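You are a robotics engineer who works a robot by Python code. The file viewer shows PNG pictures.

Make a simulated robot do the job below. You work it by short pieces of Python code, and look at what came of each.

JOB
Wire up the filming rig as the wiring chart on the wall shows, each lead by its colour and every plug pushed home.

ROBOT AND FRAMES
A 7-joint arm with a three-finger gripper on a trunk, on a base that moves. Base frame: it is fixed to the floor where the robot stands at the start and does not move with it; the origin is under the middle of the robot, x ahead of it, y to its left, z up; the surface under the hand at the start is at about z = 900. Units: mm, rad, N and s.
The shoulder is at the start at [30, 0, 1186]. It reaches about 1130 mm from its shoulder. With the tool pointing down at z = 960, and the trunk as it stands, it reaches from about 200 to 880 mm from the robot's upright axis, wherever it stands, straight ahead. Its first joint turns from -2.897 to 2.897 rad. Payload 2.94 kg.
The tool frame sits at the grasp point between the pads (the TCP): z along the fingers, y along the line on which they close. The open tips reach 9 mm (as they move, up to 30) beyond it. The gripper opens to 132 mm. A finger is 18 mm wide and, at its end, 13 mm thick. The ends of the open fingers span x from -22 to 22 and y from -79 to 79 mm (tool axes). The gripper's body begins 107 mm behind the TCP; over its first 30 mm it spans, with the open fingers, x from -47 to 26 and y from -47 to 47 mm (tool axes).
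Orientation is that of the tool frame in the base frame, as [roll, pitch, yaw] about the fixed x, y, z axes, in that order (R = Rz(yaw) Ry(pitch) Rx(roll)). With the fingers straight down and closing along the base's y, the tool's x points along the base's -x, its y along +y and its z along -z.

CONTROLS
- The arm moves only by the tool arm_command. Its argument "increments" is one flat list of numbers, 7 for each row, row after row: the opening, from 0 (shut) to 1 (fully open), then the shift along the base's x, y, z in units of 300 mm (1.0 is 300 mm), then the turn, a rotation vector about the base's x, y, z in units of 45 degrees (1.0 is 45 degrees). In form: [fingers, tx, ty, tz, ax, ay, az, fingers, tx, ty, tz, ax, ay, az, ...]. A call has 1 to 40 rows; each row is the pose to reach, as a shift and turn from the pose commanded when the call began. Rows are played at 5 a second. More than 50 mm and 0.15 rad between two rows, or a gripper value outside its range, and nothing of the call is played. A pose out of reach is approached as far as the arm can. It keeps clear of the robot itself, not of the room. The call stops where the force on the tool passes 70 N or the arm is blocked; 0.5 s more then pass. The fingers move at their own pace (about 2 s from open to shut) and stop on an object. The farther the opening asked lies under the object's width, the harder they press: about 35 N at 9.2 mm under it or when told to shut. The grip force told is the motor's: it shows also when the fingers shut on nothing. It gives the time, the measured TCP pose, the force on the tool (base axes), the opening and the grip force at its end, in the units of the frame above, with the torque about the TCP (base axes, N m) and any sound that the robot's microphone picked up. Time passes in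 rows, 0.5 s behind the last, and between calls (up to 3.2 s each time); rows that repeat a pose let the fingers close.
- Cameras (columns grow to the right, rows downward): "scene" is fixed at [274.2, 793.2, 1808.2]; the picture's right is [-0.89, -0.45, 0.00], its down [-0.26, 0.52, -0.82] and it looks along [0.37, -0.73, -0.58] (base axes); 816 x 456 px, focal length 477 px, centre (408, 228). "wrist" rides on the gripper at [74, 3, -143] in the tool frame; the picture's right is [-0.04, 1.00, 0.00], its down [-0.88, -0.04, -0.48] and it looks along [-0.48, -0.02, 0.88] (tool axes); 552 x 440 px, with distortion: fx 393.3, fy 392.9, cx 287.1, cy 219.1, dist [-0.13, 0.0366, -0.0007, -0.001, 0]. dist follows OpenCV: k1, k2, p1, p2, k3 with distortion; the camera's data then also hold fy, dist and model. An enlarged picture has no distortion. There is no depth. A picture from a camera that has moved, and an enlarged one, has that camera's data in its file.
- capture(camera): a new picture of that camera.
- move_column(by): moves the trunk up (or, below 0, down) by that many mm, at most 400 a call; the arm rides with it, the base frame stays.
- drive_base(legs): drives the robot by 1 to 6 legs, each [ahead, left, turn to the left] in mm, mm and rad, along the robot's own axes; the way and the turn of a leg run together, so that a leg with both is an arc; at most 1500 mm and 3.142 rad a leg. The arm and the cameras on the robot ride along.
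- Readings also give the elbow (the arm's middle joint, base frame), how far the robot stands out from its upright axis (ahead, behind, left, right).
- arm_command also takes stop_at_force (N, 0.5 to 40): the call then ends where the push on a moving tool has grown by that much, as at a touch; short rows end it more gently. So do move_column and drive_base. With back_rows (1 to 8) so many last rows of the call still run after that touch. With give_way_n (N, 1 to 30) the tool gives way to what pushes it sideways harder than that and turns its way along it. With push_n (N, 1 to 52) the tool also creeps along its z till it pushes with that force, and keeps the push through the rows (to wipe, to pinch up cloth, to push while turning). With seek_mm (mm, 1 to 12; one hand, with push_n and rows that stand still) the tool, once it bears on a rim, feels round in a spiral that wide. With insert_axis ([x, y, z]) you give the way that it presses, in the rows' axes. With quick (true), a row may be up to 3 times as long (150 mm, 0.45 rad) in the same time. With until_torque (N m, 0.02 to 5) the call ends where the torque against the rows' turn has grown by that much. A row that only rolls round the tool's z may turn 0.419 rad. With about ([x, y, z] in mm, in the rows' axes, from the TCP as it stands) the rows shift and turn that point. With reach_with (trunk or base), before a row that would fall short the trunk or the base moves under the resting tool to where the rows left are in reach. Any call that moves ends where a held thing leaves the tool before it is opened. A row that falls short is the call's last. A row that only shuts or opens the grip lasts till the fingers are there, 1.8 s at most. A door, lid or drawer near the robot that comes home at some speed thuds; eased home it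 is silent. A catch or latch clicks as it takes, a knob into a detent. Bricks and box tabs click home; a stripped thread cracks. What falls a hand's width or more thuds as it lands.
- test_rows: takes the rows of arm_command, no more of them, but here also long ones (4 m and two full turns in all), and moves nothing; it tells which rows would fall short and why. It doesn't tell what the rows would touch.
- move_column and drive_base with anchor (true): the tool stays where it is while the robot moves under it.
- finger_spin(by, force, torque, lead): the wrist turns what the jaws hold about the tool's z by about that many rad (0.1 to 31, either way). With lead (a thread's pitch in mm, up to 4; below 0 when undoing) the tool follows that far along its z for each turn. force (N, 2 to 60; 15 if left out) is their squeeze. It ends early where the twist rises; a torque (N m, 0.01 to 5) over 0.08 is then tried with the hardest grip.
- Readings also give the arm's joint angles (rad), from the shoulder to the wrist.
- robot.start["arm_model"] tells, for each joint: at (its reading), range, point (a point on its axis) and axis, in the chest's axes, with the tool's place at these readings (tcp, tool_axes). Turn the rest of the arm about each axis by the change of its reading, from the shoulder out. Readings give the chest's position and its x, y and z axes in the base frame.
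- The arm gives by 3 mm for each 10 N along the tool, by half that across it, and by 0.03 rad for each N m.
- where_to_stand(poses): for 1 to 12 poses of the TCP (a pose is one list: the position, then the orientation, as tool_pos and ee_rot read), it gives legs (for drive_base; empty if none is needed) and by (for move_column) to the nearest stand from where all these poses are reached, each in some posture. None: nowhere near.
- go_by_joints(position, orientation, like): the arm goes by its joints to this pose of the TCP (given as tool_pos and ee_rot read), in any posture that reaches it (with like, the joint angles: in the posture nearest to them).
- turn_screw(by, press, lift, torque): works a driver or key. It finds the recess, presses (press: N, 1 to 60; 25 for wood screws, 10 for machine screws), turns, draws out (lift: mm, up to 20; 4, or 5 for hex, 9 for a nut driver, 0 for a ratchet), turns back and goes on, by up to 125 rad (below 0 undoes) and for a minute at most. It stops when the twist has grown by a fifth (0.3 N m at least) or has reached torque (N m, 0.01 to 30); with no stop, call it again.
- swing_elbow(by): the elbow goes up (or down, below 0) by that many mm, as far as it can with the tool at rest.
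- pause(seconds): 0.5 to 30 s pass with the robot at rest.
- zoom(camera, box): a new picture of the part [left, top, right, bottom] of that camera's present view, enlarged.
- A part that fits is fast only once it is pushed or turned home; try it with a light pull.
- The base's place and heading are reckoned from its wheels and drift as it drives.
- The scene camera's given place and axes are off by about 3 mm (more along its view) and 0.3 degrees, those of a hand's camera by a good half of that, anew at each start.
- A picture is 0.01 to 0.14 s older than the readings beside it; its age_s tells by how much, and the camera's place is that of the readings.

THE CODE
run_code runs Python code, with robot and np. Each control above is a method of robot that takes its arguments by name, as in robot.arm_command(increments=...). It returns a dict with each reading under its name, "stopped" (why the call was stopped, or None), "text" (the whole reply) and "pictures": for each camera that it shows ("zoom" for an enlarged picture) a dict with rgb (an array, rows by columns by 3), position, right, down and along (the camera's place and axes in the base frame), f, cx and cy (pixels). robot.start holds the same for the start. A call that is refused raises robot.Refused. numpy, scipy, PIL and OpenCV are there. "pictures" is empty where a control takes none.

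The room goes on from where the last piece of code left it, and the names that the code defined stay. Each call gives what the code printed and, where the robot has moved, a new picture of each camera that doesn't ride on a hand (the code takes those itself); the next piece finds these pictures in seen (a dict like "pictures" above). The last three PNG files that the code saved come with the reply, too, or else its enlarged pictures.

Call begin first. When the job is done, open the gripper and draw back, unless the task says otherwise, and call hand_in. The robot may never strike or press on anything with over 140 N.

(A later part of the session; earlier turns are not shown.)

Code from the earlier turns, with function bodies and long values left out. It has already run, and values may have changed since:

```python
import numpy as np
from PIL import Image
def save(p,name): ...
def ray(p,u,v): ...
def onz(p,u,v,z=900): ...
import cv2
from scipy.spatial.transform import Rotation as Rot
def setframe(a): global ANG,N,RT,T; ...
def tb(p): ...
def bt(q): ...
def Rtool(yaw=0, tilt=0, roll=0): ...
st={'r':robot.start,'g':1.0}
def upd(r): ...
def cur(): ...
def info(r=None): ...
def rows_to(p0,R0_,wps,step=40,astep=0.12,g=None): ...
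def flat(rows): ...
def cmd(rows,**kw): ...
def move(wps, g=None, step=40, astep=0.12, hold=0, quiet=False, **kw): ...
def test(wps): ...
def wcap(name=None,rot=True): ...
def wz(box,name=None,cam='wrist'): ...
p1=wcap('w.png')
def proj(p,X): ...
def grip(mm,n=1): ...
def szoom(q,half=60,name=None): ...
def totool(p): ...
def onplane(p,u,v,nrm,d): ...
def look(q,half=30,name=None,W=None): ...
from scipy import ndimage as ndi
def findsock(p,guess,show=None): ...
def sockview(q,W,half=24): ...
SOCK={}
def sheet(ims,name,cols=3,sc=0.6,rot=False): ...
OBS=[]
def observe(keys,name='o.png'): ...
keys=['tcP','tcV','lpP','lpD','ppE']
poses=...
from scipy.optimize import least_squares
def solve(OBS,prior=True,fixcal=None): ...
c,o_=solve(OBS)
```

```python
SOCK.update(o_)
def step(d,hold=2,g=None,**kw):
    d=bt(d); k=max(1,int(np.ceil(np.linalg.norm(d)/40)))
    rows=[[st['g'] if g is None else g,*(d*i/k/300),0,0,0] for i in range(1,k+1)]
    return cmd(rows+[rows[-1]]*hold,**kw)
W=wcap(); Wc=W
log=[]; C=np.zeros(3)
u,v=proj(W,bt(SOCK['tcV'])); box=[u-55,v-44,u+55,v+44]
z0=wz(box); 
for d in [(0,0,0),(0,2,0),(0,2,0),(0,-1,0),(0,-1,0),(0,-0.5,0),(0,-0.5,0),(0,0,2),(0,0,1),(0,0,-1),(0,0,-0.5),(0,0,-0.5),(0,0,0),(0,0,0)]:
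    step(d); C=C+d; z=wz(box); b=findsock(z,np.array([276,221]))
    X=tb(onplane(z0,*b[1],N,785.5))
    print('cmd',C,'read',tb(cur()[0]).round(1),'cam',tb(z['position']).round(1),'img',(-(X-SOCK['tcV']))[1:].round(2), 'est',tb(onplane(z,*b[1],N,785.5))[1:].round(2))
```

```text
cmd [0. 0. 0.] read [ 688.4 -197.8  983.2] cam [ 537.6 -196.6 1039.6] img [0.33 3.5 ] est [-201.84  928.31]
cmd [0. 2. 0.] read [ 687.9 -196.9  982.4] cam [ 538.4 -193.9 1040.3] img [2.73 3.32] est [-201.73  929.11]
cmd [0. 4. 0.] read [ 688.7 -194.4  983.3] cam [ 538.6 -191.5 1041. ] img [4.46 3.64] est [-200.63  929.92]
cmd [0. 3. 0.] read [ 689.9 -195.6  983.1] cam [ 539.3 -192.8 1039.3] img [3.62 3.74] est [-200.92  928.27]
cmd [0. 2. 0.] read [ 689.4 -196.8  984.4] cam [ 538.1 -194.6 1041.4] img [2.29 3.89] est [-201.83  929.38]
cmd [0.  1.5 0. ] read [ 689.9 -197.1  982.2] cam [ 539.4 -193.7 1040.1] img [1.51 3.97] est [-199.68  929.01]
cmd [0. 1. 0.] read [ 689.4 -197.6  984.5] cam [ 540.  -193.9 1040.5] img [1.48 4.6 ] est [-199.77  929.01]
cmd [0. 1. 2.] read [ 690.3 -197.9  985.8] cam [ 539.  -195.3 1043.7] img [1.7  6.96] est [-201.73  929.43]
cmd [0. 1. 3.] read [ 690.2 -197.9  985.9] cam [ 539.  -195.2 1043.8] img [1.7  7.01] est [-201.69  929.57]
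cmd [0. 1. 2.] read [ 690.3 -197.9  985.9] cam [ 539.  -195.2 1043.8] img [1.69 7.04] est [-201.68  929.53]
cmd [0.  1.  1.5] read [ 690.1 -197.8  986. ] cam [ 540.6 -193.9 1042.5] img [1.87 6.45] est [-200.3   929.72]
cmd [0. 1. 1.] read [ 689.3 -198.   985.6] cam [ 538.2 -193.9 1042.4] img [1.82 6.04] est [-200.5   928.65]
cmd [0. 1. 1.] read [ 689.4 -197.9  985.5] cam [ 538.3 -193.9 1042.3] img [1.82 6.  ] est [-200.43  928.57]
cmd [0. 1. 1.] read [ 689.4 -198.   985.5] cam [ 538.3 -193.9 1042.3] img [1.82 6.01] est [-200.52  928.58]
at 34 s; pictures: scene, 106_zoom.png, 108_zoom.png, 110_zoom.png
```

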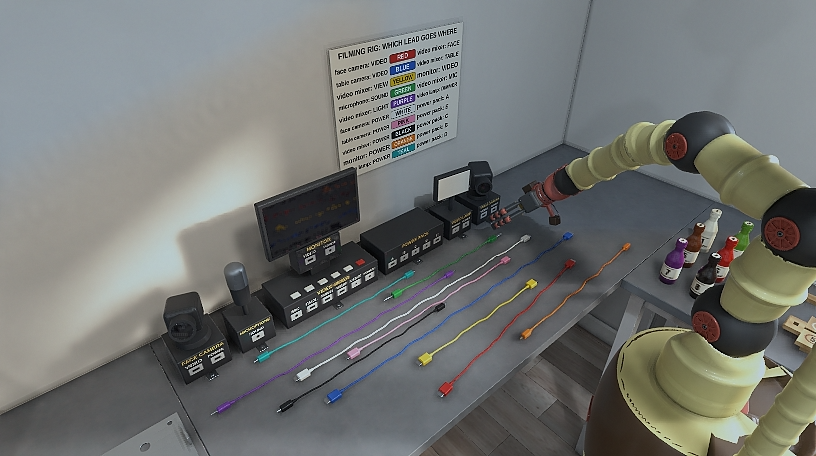

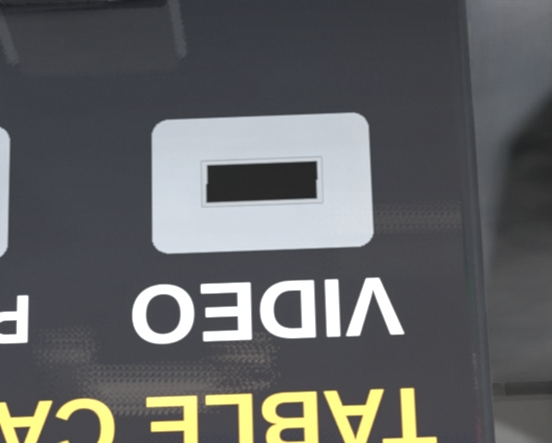

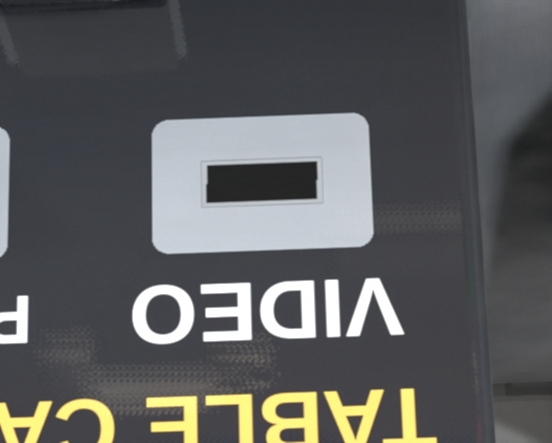

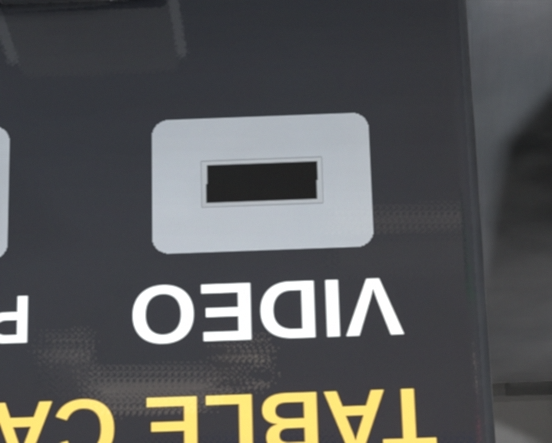

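```python
def rect(p,O,U,V,hw,hh,res=0.1):
    # O,U,V in table frame; returns image with U to the right, V down
    a=np.arange(-hw,hw,res)+res/2; b=np.arange(-hh,hh,res)+res/2
    A,B=np.meshgrid(a,b)
    X=bt(O)+A[...,None]*bt(U)+B[...,None]*bt(V)
    uv=proj(p,X).astype(np.float32)
    return cv2.remap(np.asarray(p['rgb']).astype(np.uint8),uv[...,0],uv[...,1],cv2.INTER_CUBIC)
def grid(im,hw,hh,res=0.1,d=5,off=(0,0),sg=(1,1)):
    im=im.copy(); ov=im.copy()
    for x in np.arange(-(hw//d)*d,hw+.1,d):
        c=int(round((x+hw)/res)); cv2.line(ov,(c,0),(c,im.shape[0]),(255,255,0) if x==0 else (0,255,255),1)
    for y in np.arange(-(hh//d)*d,hh+.1,d):
        c=int(round((y+hh)/res)); cv2.line(ov,(0,c),(im.shape[1],c),(255,255,0) if y==0 else (0,255,255),1)
    return cv2.addWeighted(ov,0.3,im,0.7,0)
ims=[]
for k in ['tcP','tcV','lpP']:
    z,b=sockview(SOCK[k],wcap()); X=tb(onplane(z,*b[1],N,785.5))
    ims.append(grid(rect(z,X,[0,-1,0],[0,0,-1],20,15),20,15))
sheet(ims,'a.png',3,1)
z=look([700,-172,906],32,'b.png')
move(([655,-215,985],Rtool(0,-15)),hold=2)
W=wcap('w.png')
```

```text
tcp(ntz) [ 656.  -215.2  983.9] F [1.2 0.6 0.6] Tq [-0.03  0.02  0.03] open 131.6 gf 0.1 stop None t 36.5 
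   err [-1.   0.2  1.1] [0.25 0.1  0.43]
at 37 s; pictures: scene, a.png, b.png, w.png
```

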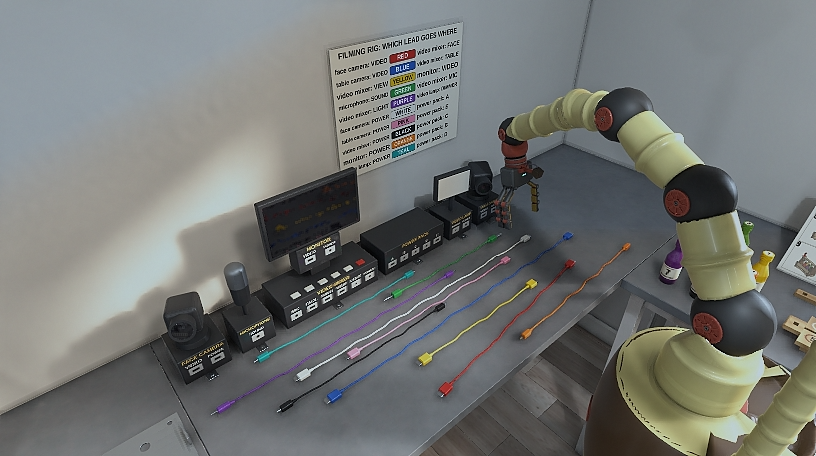

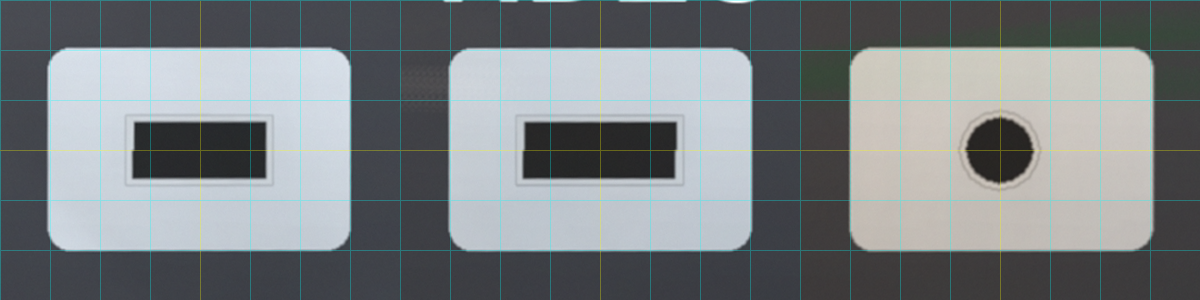

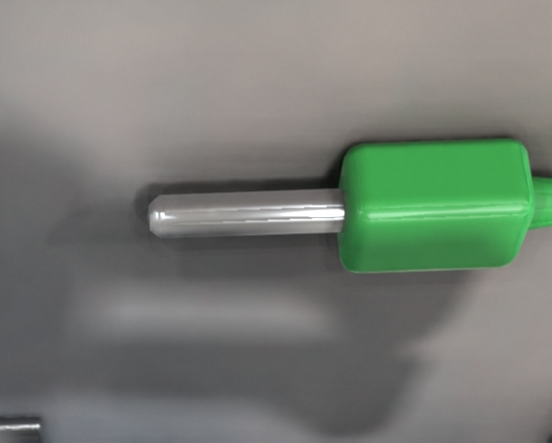

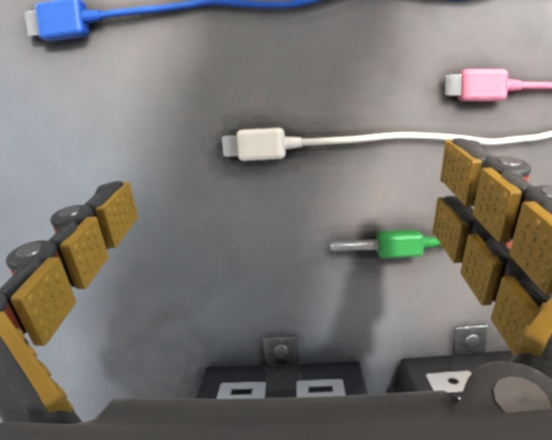

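```python
def pix2(p,u,v,z=906):
    if 'dist' in p:
        K=np.array([[p['f'],0,p['cx']],[0,p['fy'],p['cy']],[0,0,1]])
        x,y=cv2.undistortPoints(np.array([[[u,v]]],float),K,np.array(p['dist']))[0,0]
        u,v=p['cx']+x*p['f'],p['cy']+y*p['f']
    return tb(onz(p,u,v,z))
ims=[]
for (u,v) in [(260,144),(400,243),(484,85),(60,22)]:
    X=pix2(W,u,v,906); print(X.round(1))
    z=look(X,38,None,W)
    ims.append(grid(rect(z,X,[0,1,0],[1,0,0],45,20),45,20))
sheet(ims,'a.png',2,0.85)
```

```text
[ 630.7 -232.   906. ]
[ 696.3 -147.4  906. ]
[600.9 -97.1 906. ]
[ 550.9 -347.   906. ]
at 37 s; pictures: a.png
```

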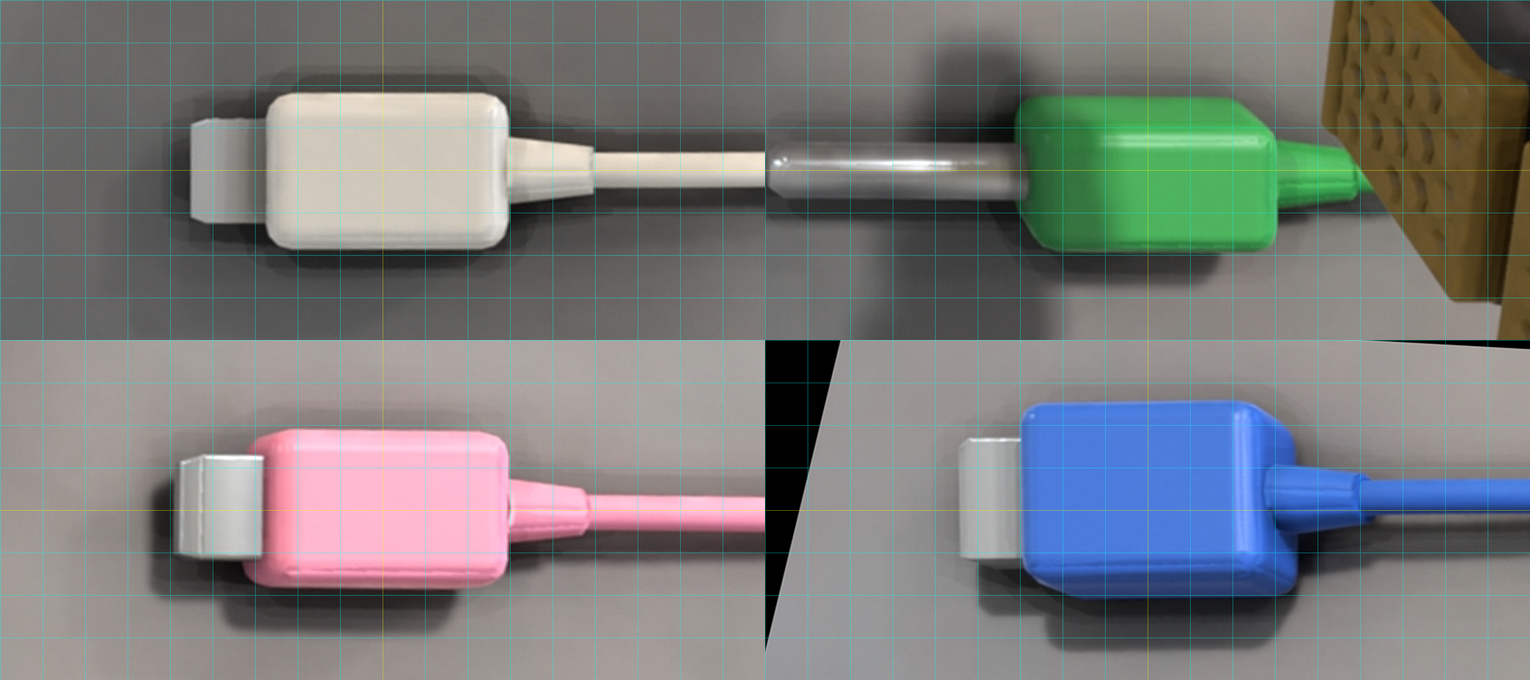

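```python
move(([660,-330,960],Rtool(0,0)),g=26/132,hold=5)
r=step([0,0,-40],hold=0,stop_at_force=3); info(); print(r['text'])
r=upd(robot.pause(seconds=1.0)); info()
z=wz([225,105,365,217],'a.png')
szoom(tb(cur()[0])+[0,0,0],60,'s.png')
```

```text
tcp(ntz) [ 658.9 -330.7  960.9] F [0.8 0.3 0.3] Tq [ 0.01  0.01 -0.03] open 26.3 gf 0.2 stop None t 38.4 
   err [ 1.1  0.7 -0.9] [ 0.09 -0.11 -0.31]
tcp(ntz) [ 659.9 -331.1  929.9] F [-0.4 -0.7  1.2] Tq [ 0.03 -0.01 -0.02] open 26.3 gf 0.1 stop stopped in row 1: the force on the tool changed by as much as was asked; the commanded pose now lies on the row's line, as far along as the tool got t 40.5 
clock: 40.5
tool_pos: [480.0, -560.9, 929.9]
ee_rot: [-3.141, 0.0, 2.749]
wrist_force: [-0.6, -0.5, 1.2]
ft_torque: [0.02, -0.02, -0.02]
opening: 26.3
finger_force: 0.1
joint angles: [0.895, 0.672, 0.445, 1.1, -0.002, 0.92, -0.501]
elbow: [253.5, -280.9, 1417.7]
joints allow a turn about the tool's z of: [3.491, -2.443]
trunk travel left (down, up): [-247.0, 293.0]
robot x, y, heading: [-1.7, 4.1, -0.001]
stands out: [545.0, 270.0, 270.0, 626.0]
chest position: [5.2, -4.7, 1181.7]
chest axes: [[1.0, 0.0, -0.004], [0.0, 1.0, 0.0037], [0.004, -0.0037, 1.0]]
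stopped in row 1: the force on the tool changed by as much as was asked; the commanded pose now lies on the row's line, as far along as the tool got
tcp(ntz) [ 660.5 -330.1  929.3] F [ 0.3 -0.4  0.6] Tq [ 0.02 -0.01  0.  ] open 26.3 gf 0.1 stop None t 41.5
at 42 s; pictures: scene, a.png, s.png
```

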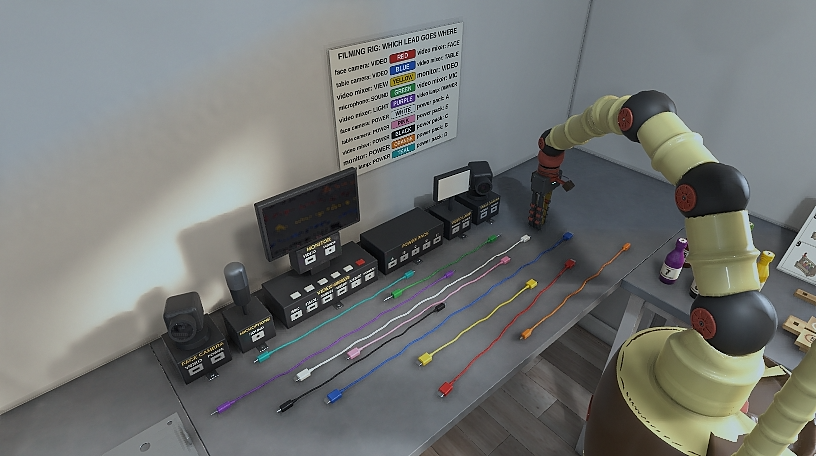

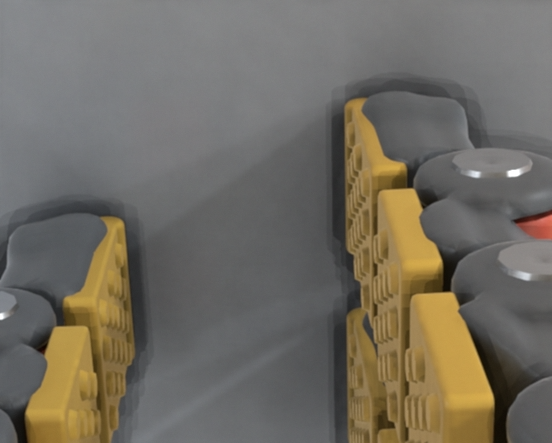

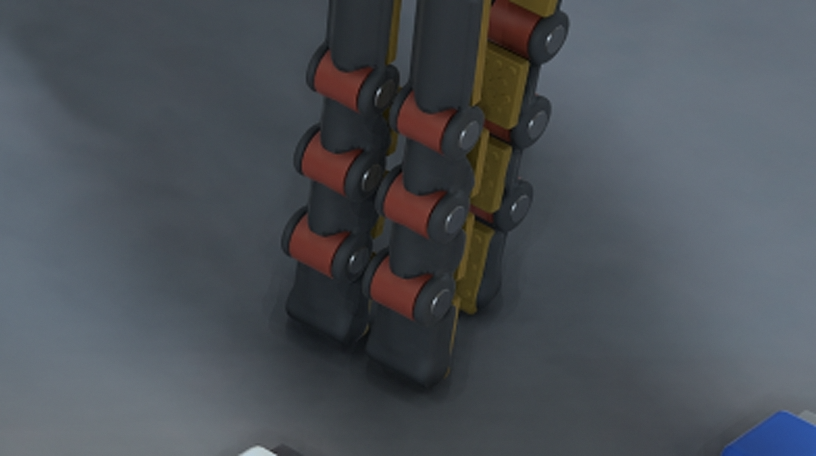

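```python
ztip=z
# nominal camera in tool frame, from all observations so far
CP=np.mean([o['R'].T@(o['o']-o['P']) for o in OBS],0)
CR=Rot.from_matrix([o['R'].T@o['cam'][1] for o in OBS]).mean().as_matrix()
print(CP.round(2),CR.round(4))
CAL=c.copy()
def intool(p,cal=None):
    cal=CAL if cal is None else cal
    q=dict(p); Rc=Rot.from_rotvec(cal[3:]).as_matrix()@CR
    q['position']=CP+cal[:3]; q['right'],q['down'],q['along']=Rc.T
    return q
for cal in (np.zeros(6),CAL):
    zt=intool(ztip,cal)
    print([onplane(zt,u,v,np.array([0,0,1.]),29.5).round(1) for u,v in [(347,99),(347,252),(348,310),(124,218),(135,358)]])
print(np.array(ztip['along'])@np.array(wcap()['along']))
step([0,0,40]); info()
```

```text
[  74.45    2.74 -143.71] [[-4.270e-02 -8.786e-01 -4.756e-01]
 [ 9.991e-01 -3.740e-02 -2.050e-02]
 [ 2.000e-04 -4.760e-01  8.794e-01]]
[array([26.1, 12.4, 29.5]), array([ 7.5, 12.2, 29.5]), array([-0.1, 12.3, 29.5]), array([ 12.9, -14.3,  29.5]), array([ -5.5, -14.3,  29.5])]
[array([23.2, 12.4, 29.5]), array([ 4.4, 12.3, 29.5]), array([-3.3, 12.3, 29.5]), array([  9.8, -14.5,  29.5]), array([ -8.8, -14.6,  29.5])]
0.9999699599999999
tcp(ntz) [ 658.6 -329.9  969.6] F [ 0.4 -0.4  0.2] Tq [-0.   -0.04  0.03] open 26.3 gf 0.1 stop None t 42.6
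at 43 s; pictures: scene
```

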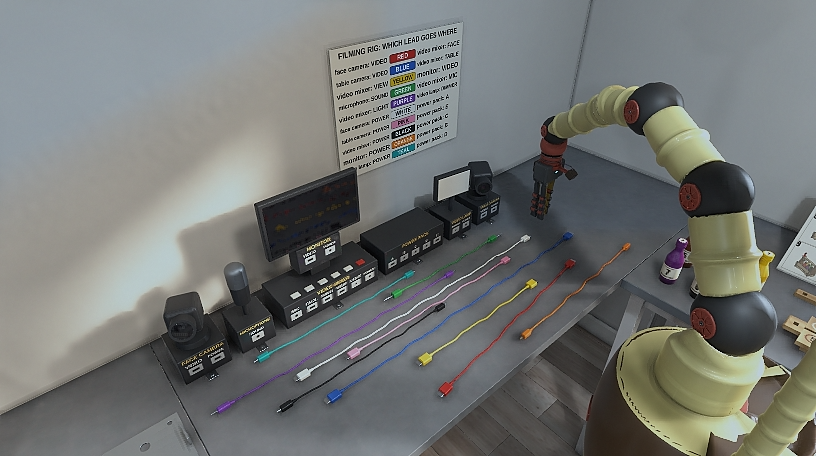

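```python
def toolpose(W):
    # mean of the reading and of the picture's own pose
    P,R=cur(); Rc=np.c_[W['right'],W['down'],W['along']]; R2=Rot.from_matrix(Rc@CR.T).as_matrix(); P2=np.array(W['position'])-R2@CP
    return (P+P2)/2,Rot.from_matrix([R,R2]).mean().as_matrix()
def fix(p,PR=None):
    P,R=PR or toolpose(p); q=intool(p)
    q['position']=P+R@q['position']
    for k in('right','down','along'): q[k]=R@q[k]
    q['P']=P; q['R']=R
    return q
def wcap(name=None):
    p=fix(robot.capture(camera='wrist')['pictures']['wrist'])
    if name: save(p,name)
    return p
def wz(box,name=None,cam='wrist'):
    p=robot.zoom(camera=cam,box=[float(b) for b in box])['pictures']['zoom']
    if cam=='wrist': p=fix(p)
    if name: save(p,name)
    return p
OB=[]
for o in OBS:
    Rc=o['cam'][1]; R2=Rot.from_matrix(Rc@CR.T).as_matrix(); P2=o['cam'][0]-R2@CP
    OB.append(dict(k=o['k'],dc=Rc.T@o['d'],P=(o['P']+P2)/2,R=Rot.from_matrix([o['R'],R2]).mean().as_matrix(),stand=0))
st['stand']=0
def observe(keys,name=None,tol=130):
    W=wcap(); ims=[W]
    for k in keys:
        z,b=sockview(SOCK[k],W)
        if z is None: continue
        im=np.array(z['rgb']).copy()
        if b is not None and b[0]<tol:
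            dc=np.array([(b[1][0]-z['cx'])/z['f'],(b[1][1]-z['cy'])/z['f'],1]); dc/=np.linalg.norm(dc)
            OB.append(dict(k=k,dc=dc,P=z['P'],R=z['R'],stand=st['stand']))
            cv2.drawMarker(im,tuple(int(round(x)) for x in b[1]),(255,0,0),cv2.MARKER_CROSS,30,1)
            X=tb(onplane(z,*b[1],N,SOCK[k][0])); print(k,X[1:].round(1),end='; ')
            if k in GUESS: SOCK[k]=X; GUESS.discard(k)
            ims.append(im)
    print()
    if name: sheet(ims,name,4,0.45)
    return W
GUESS=set()
for k,t_ in dict(ppD=55,ppC=98,ppB=141,ppA=184,mxP=272).items(): SOCK[k]=np.array([785.5,t_,931]); GUESS.add(k)
allk=list(SOCK)
move(([660,-260,1000],Rtool(0,10)),g=1,hold=4); observe(allk)
poses=[([690,-260,985],Rtool(40,15)),([690,-160,990],Rtool(-50,10)),([700,-100,975],Rtool(0,0)),([700,-20,985],Rtool(50,10)),([690,40,975],Rtool(0,40)),([690,100,985],Rtool(0,25)),([700,130,985],Rtool(-50,10)),([700,100,975],Rtool(0,0)),([700,160,985],Rtool(40,20)),([680,200,980],Rtool(0,40)),([690,60,1000],Rtool(0,10))]
for i,w in enumerate(poses):
    t_=test(w)
    if 'every row' not in t_: print(t_); continue
    move(w,hold=3,quiet=True); observe(allk,'o.png' if i==5 else None)
```

```text
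tcp(ntz) [ 661.3 -259.3 1000. ] F [-0.3 -0.1 -0.2] Tq [ 0.   -0.03  0.  ] open 125.6 gf 0.2 stop None t 44.2 
   err [-1.3 -0.7  0. ] [-0.09  0.08  0.31]
tcP [-251.1  931.1]; tcV [-200.8  931. ]; 
tcP [-252.9  933.8]; tcV [-202.9  933.5]; lpP [-117.7  932.9]; lpD [-72.9 933.4]; ppE [ 11.6 930.9]; 
tcP [-251.   931.5]; tcV [-200.6  931.6]; 
tcV [-202.4  932. ]; lpP [-116.8  931.7]; lpD [-70.6 932.4]; 
lpP [-117.4  933.8]; ppE [  9.9 931.7]; ppD [ 53.7 932.1]; ppC [ 98.  931.7]; ppB [142.4 931.3]; ppA [186.8 930.8]; 
lpP [-116.3  930. ]; ppE [ 10.4 931. ]; ppD [ 54.8 931.2]; ppC [ 99.2 931. ]; 
ppE [  9.8 930.7]; ppD [ 54.3 930.9]; ppC [ 98.6 930.7]; ppB [142.9 930.4]; 
lpP [-117.1  930.4]; lpD [-69.2 931.4]; ppE [  9.3 929. ]; ppD [ 54.5 929.7]; ppC [ 99.  929.6]; 
would fall short: row 1, 2, 3, 4, 5, 6, 7 (row 1: joint 5 at its end (1 is at the shoulder); short by 4.0 mm and 0.14 rad; another posture of the arm reaches the last pose; with reach_with the robot looks for a place from which the rows are in reach)
would fall short: row 2, 3, 4, 5, 6, 7, 8, 9, 10, 11, 12 (row 2: joint 3, 5 at its end (1 is at the shoulder); short by 2.0 mm and 0.087 rad; another posture of the arm reaches the last pose; with reach_with the robot looks for a place from which the rows are in reach)
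ppB [142.2 929.7]; ppA [186.7 929.4]; mxP [269.8 929. ]; 
would fall short: row 3, 4 (row 3: joint 5 at its end (1 is at the shoulder); short by 24.0 mm and 0.087 rad; another posture of the arm reaches the last pose; with reach_with the robot looks for a place from which the rows are in reach)
at 68 s; pictures: scene, o.png
```

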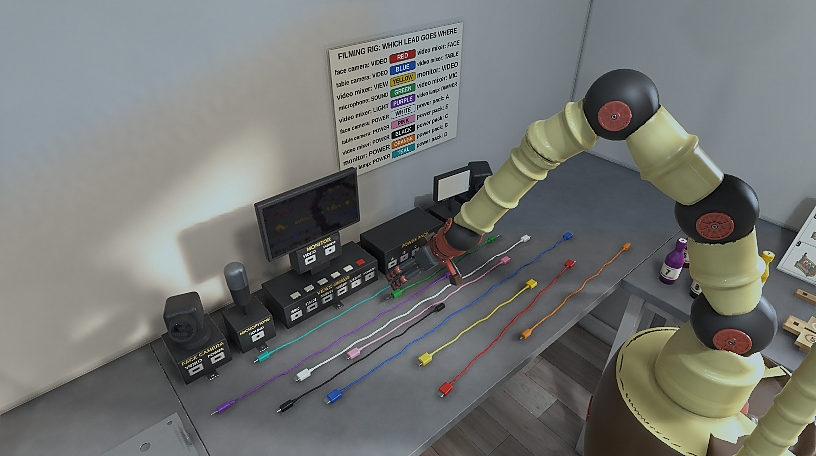

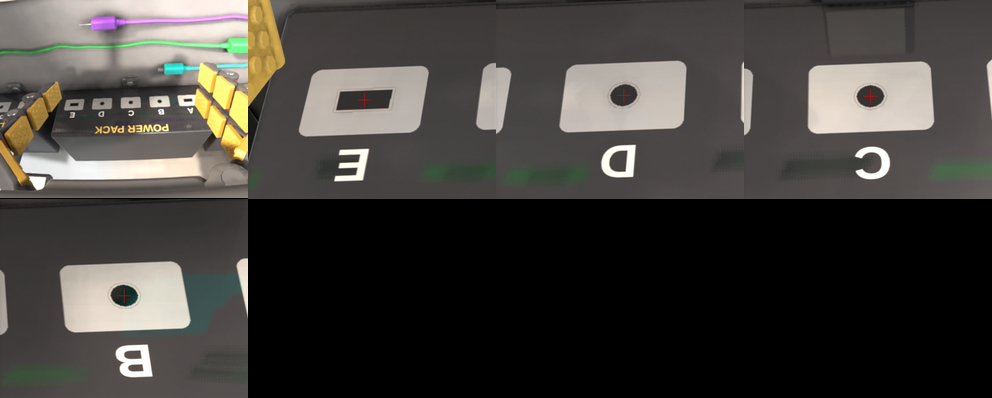

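```python
print(st['r']['text'])
def solve2():
    ks=sorted({o['k'] for o in OB}); 
    views={}
    for o in OB: views.setdefault(tuple(o['P'].round(4)),len(views))
    vi=[views[tuple(o['P'].round(4))] for o in OB]; nv=len(views)
    def res(x):
        dp,dr=x[:3],x[3:6]; out=[]; Rc=Rot.from_rotvec(dr).as_matrix()@CR
        V=x[6+3*len(ks):].reshape(nv,6)
        for o,j in zip(OB,vi):
            X=bt(x[6+3*ks.index(o['k']):][:3]); R=Rot.from_rotvec(V[j,3:]).as_matrix()@o['R']
            out.append(np.cross(X-(o['P']+V[j,:3]+R@(CP+dp)),R@Rc@o['dc'])/0.08)
        zt=intool(ztip,x[:6]); pts=np.array([onplane(zt,u,v,np.array([0,0,1.]),29.0) for u,v in [(347,99),(347,252),(348,310),(124,218),(135,358)]])
        ex=[(pts[1,0]+pts[2,0]+pts[3,0]+pts[4,0])/4/0.3,(pts[:3,1].mean()+pts[3:,1].mean())/2/0.4]
        return np.r_[np.concatenate(out),dp/3,dr/0.004,V[:,:3].ravel()/0.55,V[:,3:].ravel()/0.0017,ex]
    x0=np.r_[CAL,np.concatenate([SOCK[k] for k in ks]),np.zeros(6*nv)]
    s=least_squares(res,x0,x_scale='jac'); x=s.x
    sd=np.sqrt(np.diag(np.linalg.inv(s.jac.T@s.jac+1e-6*np.eye(len(x)))))
    print('cal',x[:3].round(2),np.degrees(x[3:6]).round(3),'sd',sd[:3].round(2),np.degrees(sd[3:6]).round(2),'chi',2*s.cost,len(s.fun)-len(x)-len(OB))
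    V=x[6+3*len(ks):].reshape(nv,6); print(V[:,:3].std(0).round(2),np.degrees(V[:,3:].std(0)).round(2))
    out={k:x[6+3*i:9+3*i] for i,k in enumerate(ks)}
    for i,k in enumerate(ks): print(k,out[k].round(2),sd[6+3*i:9+3*i].round(2))
    return x[:6],out
c,o_=solve2()
W=wcap('w.png')
z=look(SOCK['ppA']+[0,0,0],42,None,W); b=findsock(z,proj(z,bt(SOCK['ppA'])))
X=tb(onplane(z,*b[1],N,785.5))
Image.fromarray(grid(rect(z,X,[0,-1,0],[0,0,-1],40,40),40,40)).save('a.png')
```

```text
clock: 67.8
tool_pos: [705.7, -79.1, 982.0]
ee_rot: [3.137, 0.657, 2.747]
wrist_force: [0.0, 0.4, 0.6]
mean force: [0.06, 0.25, 0.12]
ft_torque: [-0.01, -0.03, 0.02]
opening: 131.9
finger_force: 0.0
joint angles: [0.035, 0.419, 0.298, 1.881, 1.18, -0.229, -0.881]
elbow: [301.1, -9.8, 1527.8]
joints allow a turn about the tool's z of: [5.236, -2.094]
trunk travel left (down, up): [-240.0, 300.0]
robot x, y, heading: [-1.7, 4.1, -0.001]
stands out: [756.0, 270.0, 270.0, 270.0]
chest position: [6.4, 0.6, 1184.9]
chest axes: [[1.0, 0.0, -0.005], [0.0, 1.0, -0.0007], [0.005, 0.0007, 1.0]]
cal [-3.78  1.54 -1.22] [ 0.188  0.049 -0.164] sd [0.33 0.4  0.5 ] [0.08 0.07 0.07] chi 86.53911664938374 84
[0.35 0.32 0.4 ] [0.1  0.05 0.03]
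lpD [786.01 -68.91 932.23] [0.29 0.32 0.46]
lpP [ 786.34 -114.89  932.2 ] [0.29 0.31 0.46]
mxP [1471.83  453.77  592.45] [872.23 233.14 429.97]
ppA [784.57 187.88 931.74] [0.57 0.43 0.57]
ppB [784.7  143.87 931.97] [0.49 0.39 0.53]
ppC [784.97  99.96 932.03] [0.41 0.36 0.49]
ppD [785.15  56.01 932.25] [0.36 0.34 0.47]
ppE [785.5   11.98 932.32] [0.32 0.33 0.45]
tcP [ 787.28 -250.33  932.22] [0.38 0.34 0.53]
tcV [ 787.04 -200.12  932.2 ] [0.33 0.32 0.5 ]
at 68 s; pictures: w.png, a.png
```

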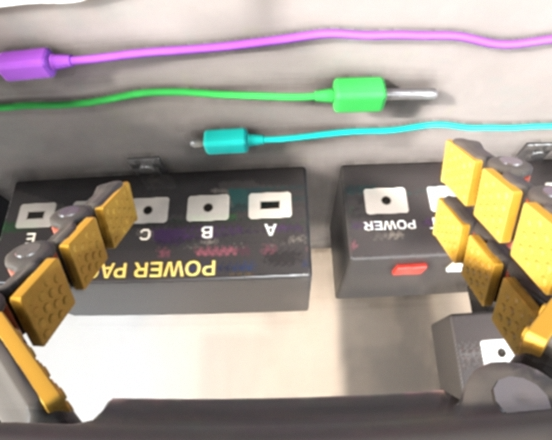

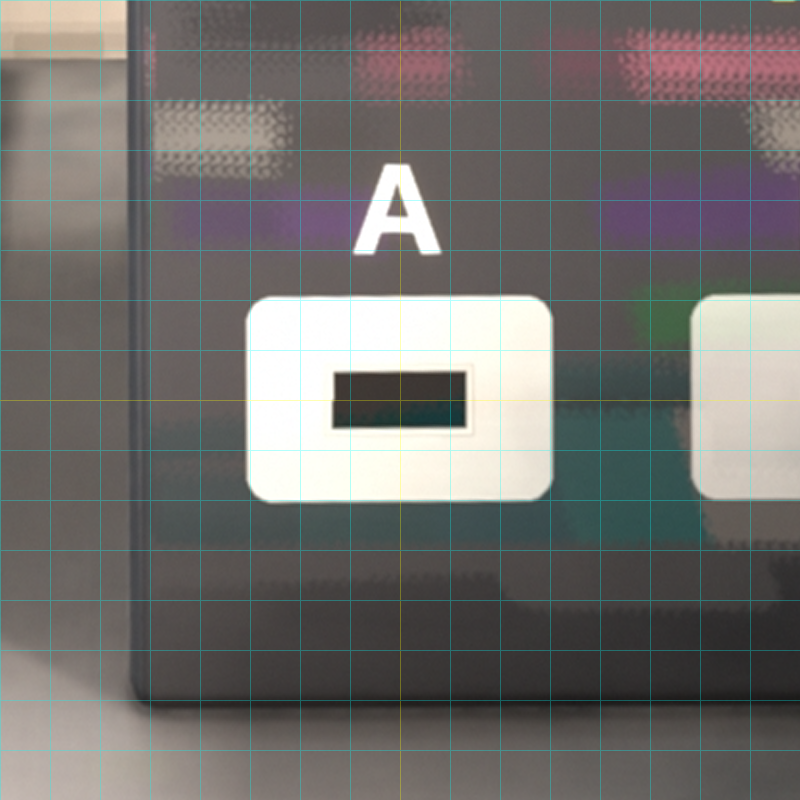

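```python
CAL=c.copy(); del o_['mxP']; OB=[o for o in OB if o['k']!='mxP']
SB={k:bt(v) for k,v in o_.items()}
setframe(np.radians(-22.445))
for k in SB: SOCK[k]=tb(SB[k]); print(k,SOCK[k].round(2))
SOCK['mxP']=np.array([785.6,266,932.]); GUESS.add('mxP')
p,R=cur(); w=(tb(p)+[-100,0,90],R); print(test(w))
move(w)
def byjoints(q,R,like):
    r=upd(robot.go_by_joints(position=[float(x) for x in bt(q)],orientation=[float(x) for x in Rot.from_matrix(R).as_euler('xyz')],like=like)); info(); print(r['joint angles']); return r
byjoints([580,170,1070],Rtool(0,0),[0.1,0.3,0.3,1.5,0,1.0,-0.6])
```

```text
lpD [785.57 -73.78 932.23]
lpP [ 785.61 -119.76  932.2 ]
ppA [785.72 183.01 931.74]
ppB [785.57 139.01 931.97]
ppC [785.57  95.1  932.03]
ppD [785.48  51.15 932.25]
ppE [785.56   7.11 932.32]
tcP [ 785.71 -255.2   932.22]
tcV [ 785.78 -204.99  932.2 ]
every row is in reach
tcp(ntz) [ 582.1  196.3 1070.4] F [ 0.1 -0.4 -1. ] Tq [ 0.01  0.02 -0.02] open 131.9 gf 0.1 stop None t 69.2 
   err [ 0.3 -0.   1.6] [ 0.04 -0.29 -0.02]
tcp(ntz) [ 579.4  169.4 1069.2] F [0.  0.4 0.6] Tq [ 0.05  0.   -0.02] open 131.9 gf 0.1 stop None t 72.1 
[0.117, 0.464, -0.112, 1.878, 0.005, 0.906, 0.274]
at 72 s; pictures: scene
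```

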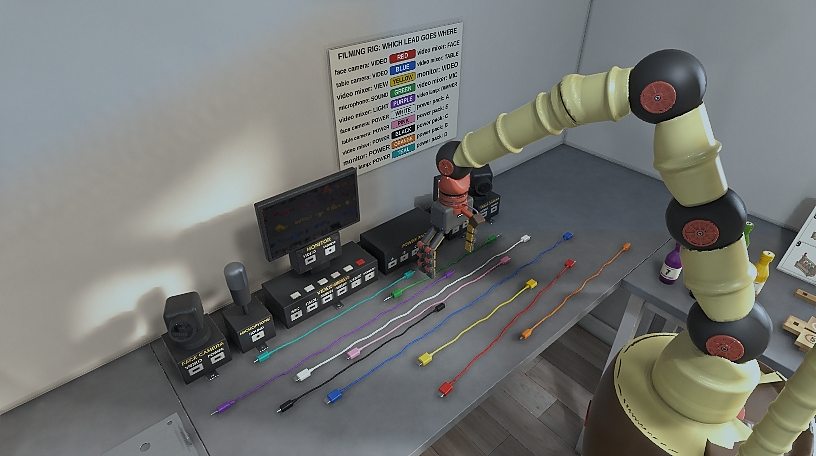

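```python
for k,t_ in dict(mxL=312,mxV=358,mxT=404,mxF=450,mxM=496).items(): SOCK[k]=np.array([785.6,t_,932.]); GUESS.add(k)
move(([690,340,1030],Rtool(0,20)),hold=3); W1=observe([k for k in SOCK if k[:2] in('mx','pp')],'o.png'); save(W1,'w.png'); print(st['r']['joint angles'])
szoom([830,380,1020],70,'s.png');
```

```text
tcp(ntz) [ 688.8  338.9 1031. ] F [ 0.  -0.3  0.3] Tq [0.01 0.   0.02] open 131.9 gf 0.0 stop None t 74.9 
   err [ 1.2  1.1 -1. ] [ 0.3   0.17 -0.18]
ppB [137.9 932.5]; mxP [264.4 932.1]; mxL [310.5 932. ]; mxV [356.6 931.9]; mxT [402.7 931.8]; 
[-0.131, 0.667, -0.079, 1.634, -0.304, 0.628, 0.74]
at 75 s; pictures: scene, o.png, w.png, s.png
```

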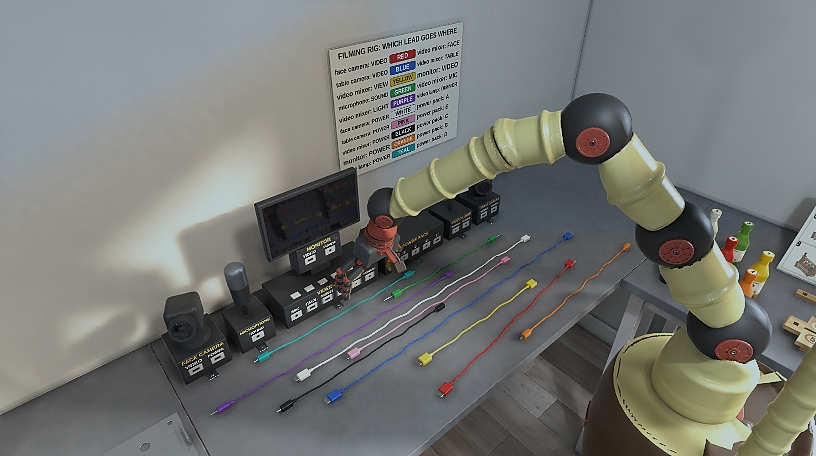

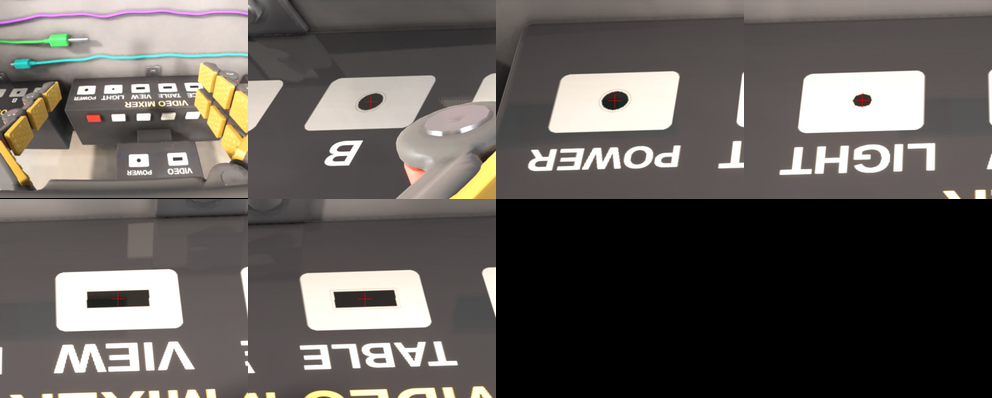

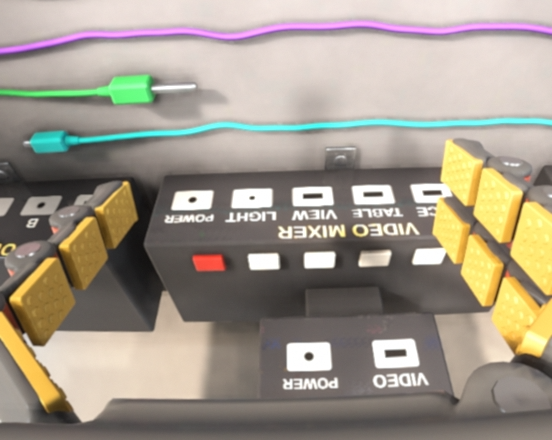

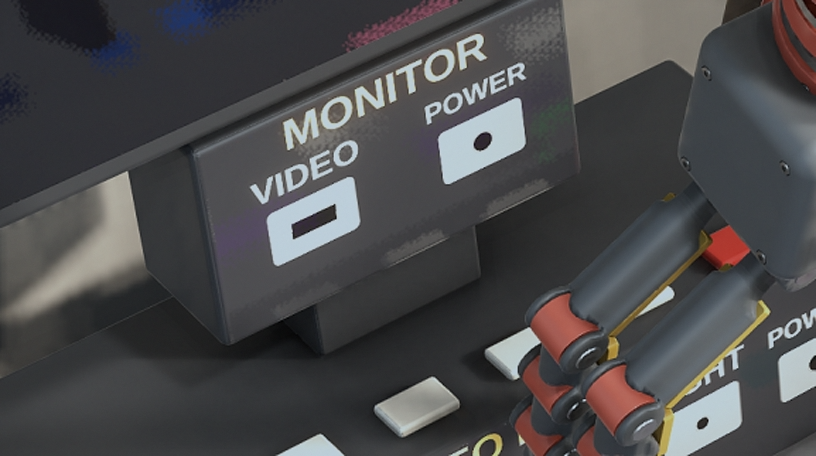

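```python
def undist(p,u,v):
    if 'dist' in p:
        K=np.array([[p['f'],0,p['cx']],[0,p['fy'],p['cy']],[0,0,1]])
        x,y=cv2.undistortPoints(np.array([[[u,v]]],float),K,np.array(p['dist']))[0,0]
        u,v=p['cx']+x*p['f'],p['cy']+y*p['f']
    return u,v
def tri(*obs):
    A=np.zeros((3,3));b=np.zeros(3); L=[]
    for p,u,v in obs:
        o,d=ray(p,*undist(p,u,v)); M=np.eye(3)-np.outer(d,d); A+=M; b+=M@o; L.append((o,M))
    X=np.linalg.solve(A,b); return tb(X),[round(np.linalg.norm(M@(X-o)),2) for o,M in L]
sz=szoom([830,380,1020],70)
a,e=tri((W1,308,356),(sz,483,141)); print(a,e); SOCK['mnP']=a
a,e=tri((W1,394,353),(sz,314,221)); print(a,e); SOCK['mnV']=a
ks=[k for k in SOCK if k[:2] in('mx','mn')]
move(([700,360,1120],Rtool(0,25)),hold=3); W2=observe(ks,'o.png'); save(W2,'w.png'); print(st['r']['joint angles'])
move(([720,280,1100],Rtool(35,15)),hold=3); W3=observe(ks,'o2.png'); save(W3,'w3.png'); print(st['r']['joint angles'])
move(([720,280,1180],Rtool(35,25)),hold=3); W4=observe(ks); save(W4,'w4.png'); print(st['r']['joint angles'])
sheet([W2,W3,W4],'w.png',3,1)
sm=wz([240,160,400,290],'s.png','scene')
```

```text
[ 831.39930405  349.54811964 1038.12799301] [np.float64(0.58), np.float64(0.58)]
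[ 833.2099049   408.79612344 1037.03967678] [np.float64(0.85), np.float64(0.85)]
tcp(ntz) [ 702.4  362.1 1120.6] F [0.1 0.3 1. ] Tq [ 0.01 -0.01  0.01] open 131.9 gf 0.1 stop None t 76.4 
   err [-2.4 -2.1 -0.6] [-0.08 -0.36  0.35]
mxP [264.1 931.7]; mxL [310.3 931.6]; mxV [356.4 931.6]; mxT [402.5 931.6]; mxF [448.6 931.5]; mxM [494.7 931.3]; mnP [ 350. 1040.]; mnV [ 409.5 1038.6]; 
[-0.162, 0.616, -0.12, 1.562, -0.333, 0.735, 0.77]
tcp(ntz) [ 720.3  279.9 1099.2] F [ 0.6  0.  -0.1] Tq [ 0.   -0.03  0.01] open 131.9 gf 0.1 stop None t 78.3 
   err [-0.3  0.1  0.8] [-0.12  0.14 -0.26]
mxP [264.1 934.3]; mxL [309.7 934.3]; mxV [355.2 934.4]; mxT [400.7 934.5]; mxF [446.2 934.4]; mxM [491.6 934.4]; mnP [ 346.4 1041.9]; mnV [ 406.3 1040.2]; 
[0.051, 0.639, -0.11, 1.525, 0.101, 0.829, -0.333]
tcp(ntz) [ 718.9  277.2 1179. ] F [ 0.  -0.1 -0.1] Tq [0.01 0.02 0.01] open 131.9 gf 0.0 stop None t 80.0 
   err [1.1 2.8 1. ] [ 0.3  -0.1   0.06]
mxP [263.6 931.3]; mxL [309.7 931.3]; mxV [355.5 931.4]; mxT [401.4 931.5]; mxF [447.3 931.5]; mxM [493.3 931.4]; mnP [ 346.3 1041.1]; mnV [ 406.7 1039. ]; 
[0.068, 0.504, -0.119, 1.595, 0.173, 0.745, -0.389]
at 80 s; pictures: scene, w4.png, w.png, s.png
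```

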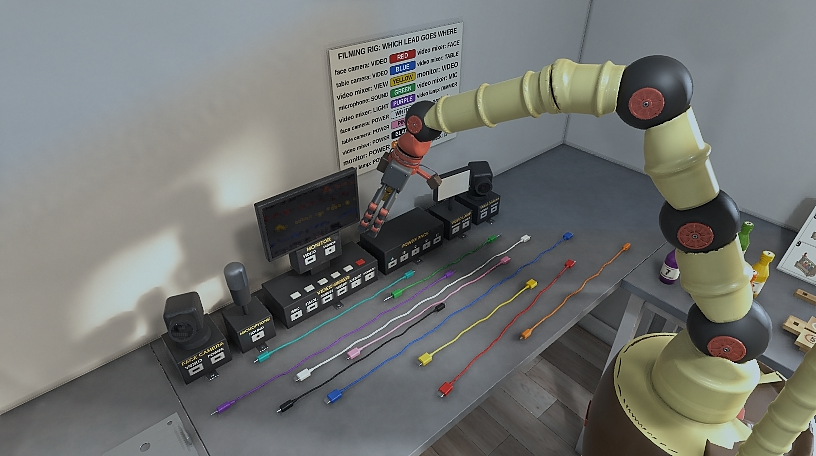

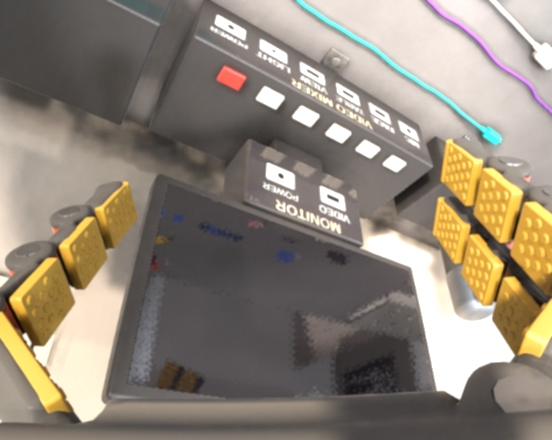

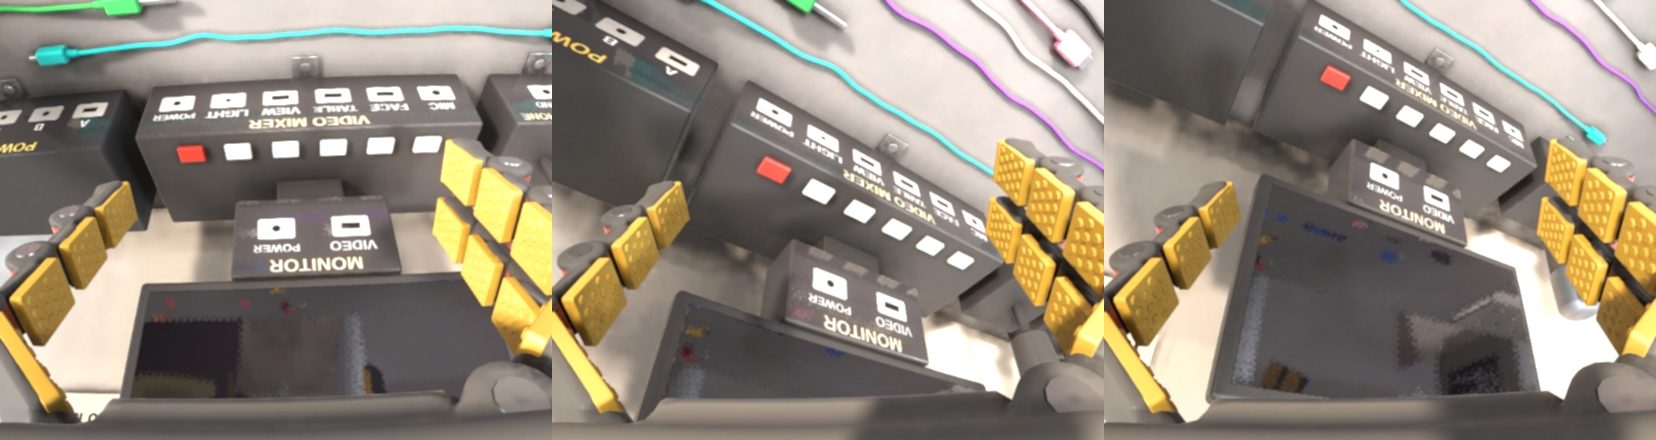

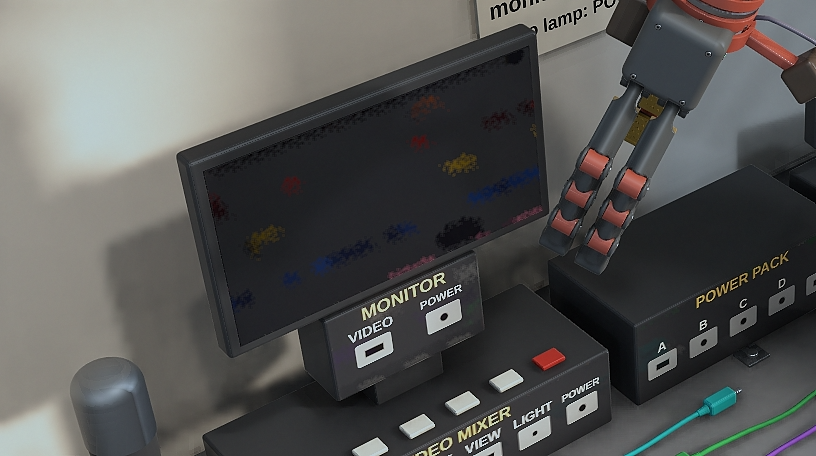

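```python
c,o_=solve2()
print('screen low right',tri((W2,143,285),(W3,678-552,293),(W4,157,175)))
print('screen low right w scene',tri((W2,143,285),(W4,157,175),(sm,549,219)))
print('screen low left',tri((W4,412,268),(sm,232,358)))
print('screen top right',tri((W4,104,398),(sm,536,30)))
print('top left on plane',tb(onplane(sm,187,162,N,850)),tb(onplane(sm,536,30,N,850)))
print('red button',tri((W2,191,153),(W3,773-552,169),(W4,231,77)))
print('box top left',tri((W2,402,272),(W3,927-552,364),(W4,362,246)))
```

```text
cal [-3.85  1.38 -0.92] [ 0.122  0.036 -0.166] sd [0.32 0.38 0.48] [0.07 0.07 0.05] chi 96.56796252544666 119
[0.41 0.3  0.41] [0.09 0.04 0.02]
lpD [785.62 -73.68 932.14] [0.29 0.31 0.45]
lpP [ 785.68 -119.65  932.07] [0.29 0.3  0.46]
mnP [ 836.49  350.08 1036.33] [0.8  0.39 0.69]
mnV [ 836.8   410.38 1036.  ] [0.84 0.49 0.74]
mxF [786.72 449.32 930.45] [0.81 0.59 1.13]
mxL [786.34 310.76 931.04] [0.71 0.36 0.95]
mxM [786.82 495.63 930.23] [0.87 0.77 1.23]
mxP [786.3  264.61 931.09] [0.69 0.4  0.92]
mxT [786.7  403.14 930.53] [0.77 0.46 1.05]
mxV [786.57 356.94 930.73] [0.73 0.38 1.  ]
ppA [785.62 182.85 931.93] [0.48 0.37 0.54]
ppB [785.49 138.9  932.12] [0.41 0.35 0.51]
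ppC [785.53  95.06 932.11] [0.36 0.34 0.47]
ppD [785.47  51.15 932.28] [0.32 0.33 0.46]
ppE [785.58   7.15 932.31] [0.3  0.32 0.45]
tcP [ 785.82 -255.03  931.97] [0.37 0.33 0.51]
tcV [ 785.87 -204.84  932.  ] [0.32 0.3  0.48]
screen low right (array([ 843.08194956,  245.33120379, 1081.9515058 ]), [np.float64(0.51), np.float64(1.3), np.float64(0.96)])
screen low right w scene (array([ 840.98454566,  245.32218813, 1079.75323862]), [np.float64(2.46), np.float64(2.52), np.float64(4.83)])
screen low left (array([ 838.63247693,  512.14658869, 1081.27310974]), [np.float64(0.96), np.float64(0.96)])
screen top right (array([ 839.39834246,  244.38137276, 1239.19477264]), [np.float64(0.45), np.float64(0.45)])
top left on plane [ 850.          509.37977138 1232.51943241] [ 850.          237.44959492 1231.94945204]
red button (array([806.21461582, 278.34679316, 975.82346217]), [np.float64(0.33), np.float64(1.09), np.float64(0.79)])
box top left (array([ 841.30956956,  444.90015726, 1077.41740909]), [np.float64(0.94), np.float64(0.16), np.float64(0.95)])
at 80 s; pictures: none, as the robot has not moved
```

```python
CAL=c.copy(); SOCK.update(o_)
for k in SOCK:
    if k[:2]!='mn': SOCK[k][0]=785.6; SOCK[k][2]=932.0
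GUESS.clear()
print(pix2(W1,50,141))
move([([680,200,1100],Rtool(0,4))],g=50/132)
w=[([735,160,1010],Rtool(-90,4)),([738,160,975],Rtool(-90,4))]; print(test(w))
move(w,hold=3); print(st['r']['joint angles'])
W=wcap('w.png'); z=look([738,146,906],30,'z.png',W)
```

```text
[742.39693657 156.43328243 906.        ]
tcp(ntz) [ 681.   201.9 1101.1] F [-0.1 -0.1  0. ] Tq [ 0.03  0.   -0.01] open 50.2 gf 0.1 stop None t 82.1 
   err [-1.  -1.9 -1.1] [-0.43  0.24  0.19]
every row is in reach
tcp(ntz) [735.2 159.9 975.4] F [-0.2 -0.3 -0.3] Tq [0.   0.   0.03] open 50.2 gf 0.0 stop None t 85.8 
   err [ 2.8  0.1 -0.4] [-0.1  -0.15 -0.04]
[0.162, 0.824, -0.014, 1.346, -0.075, 1.0, 1.84]
at 86 s; pictures: scene, w.png, z.png
```

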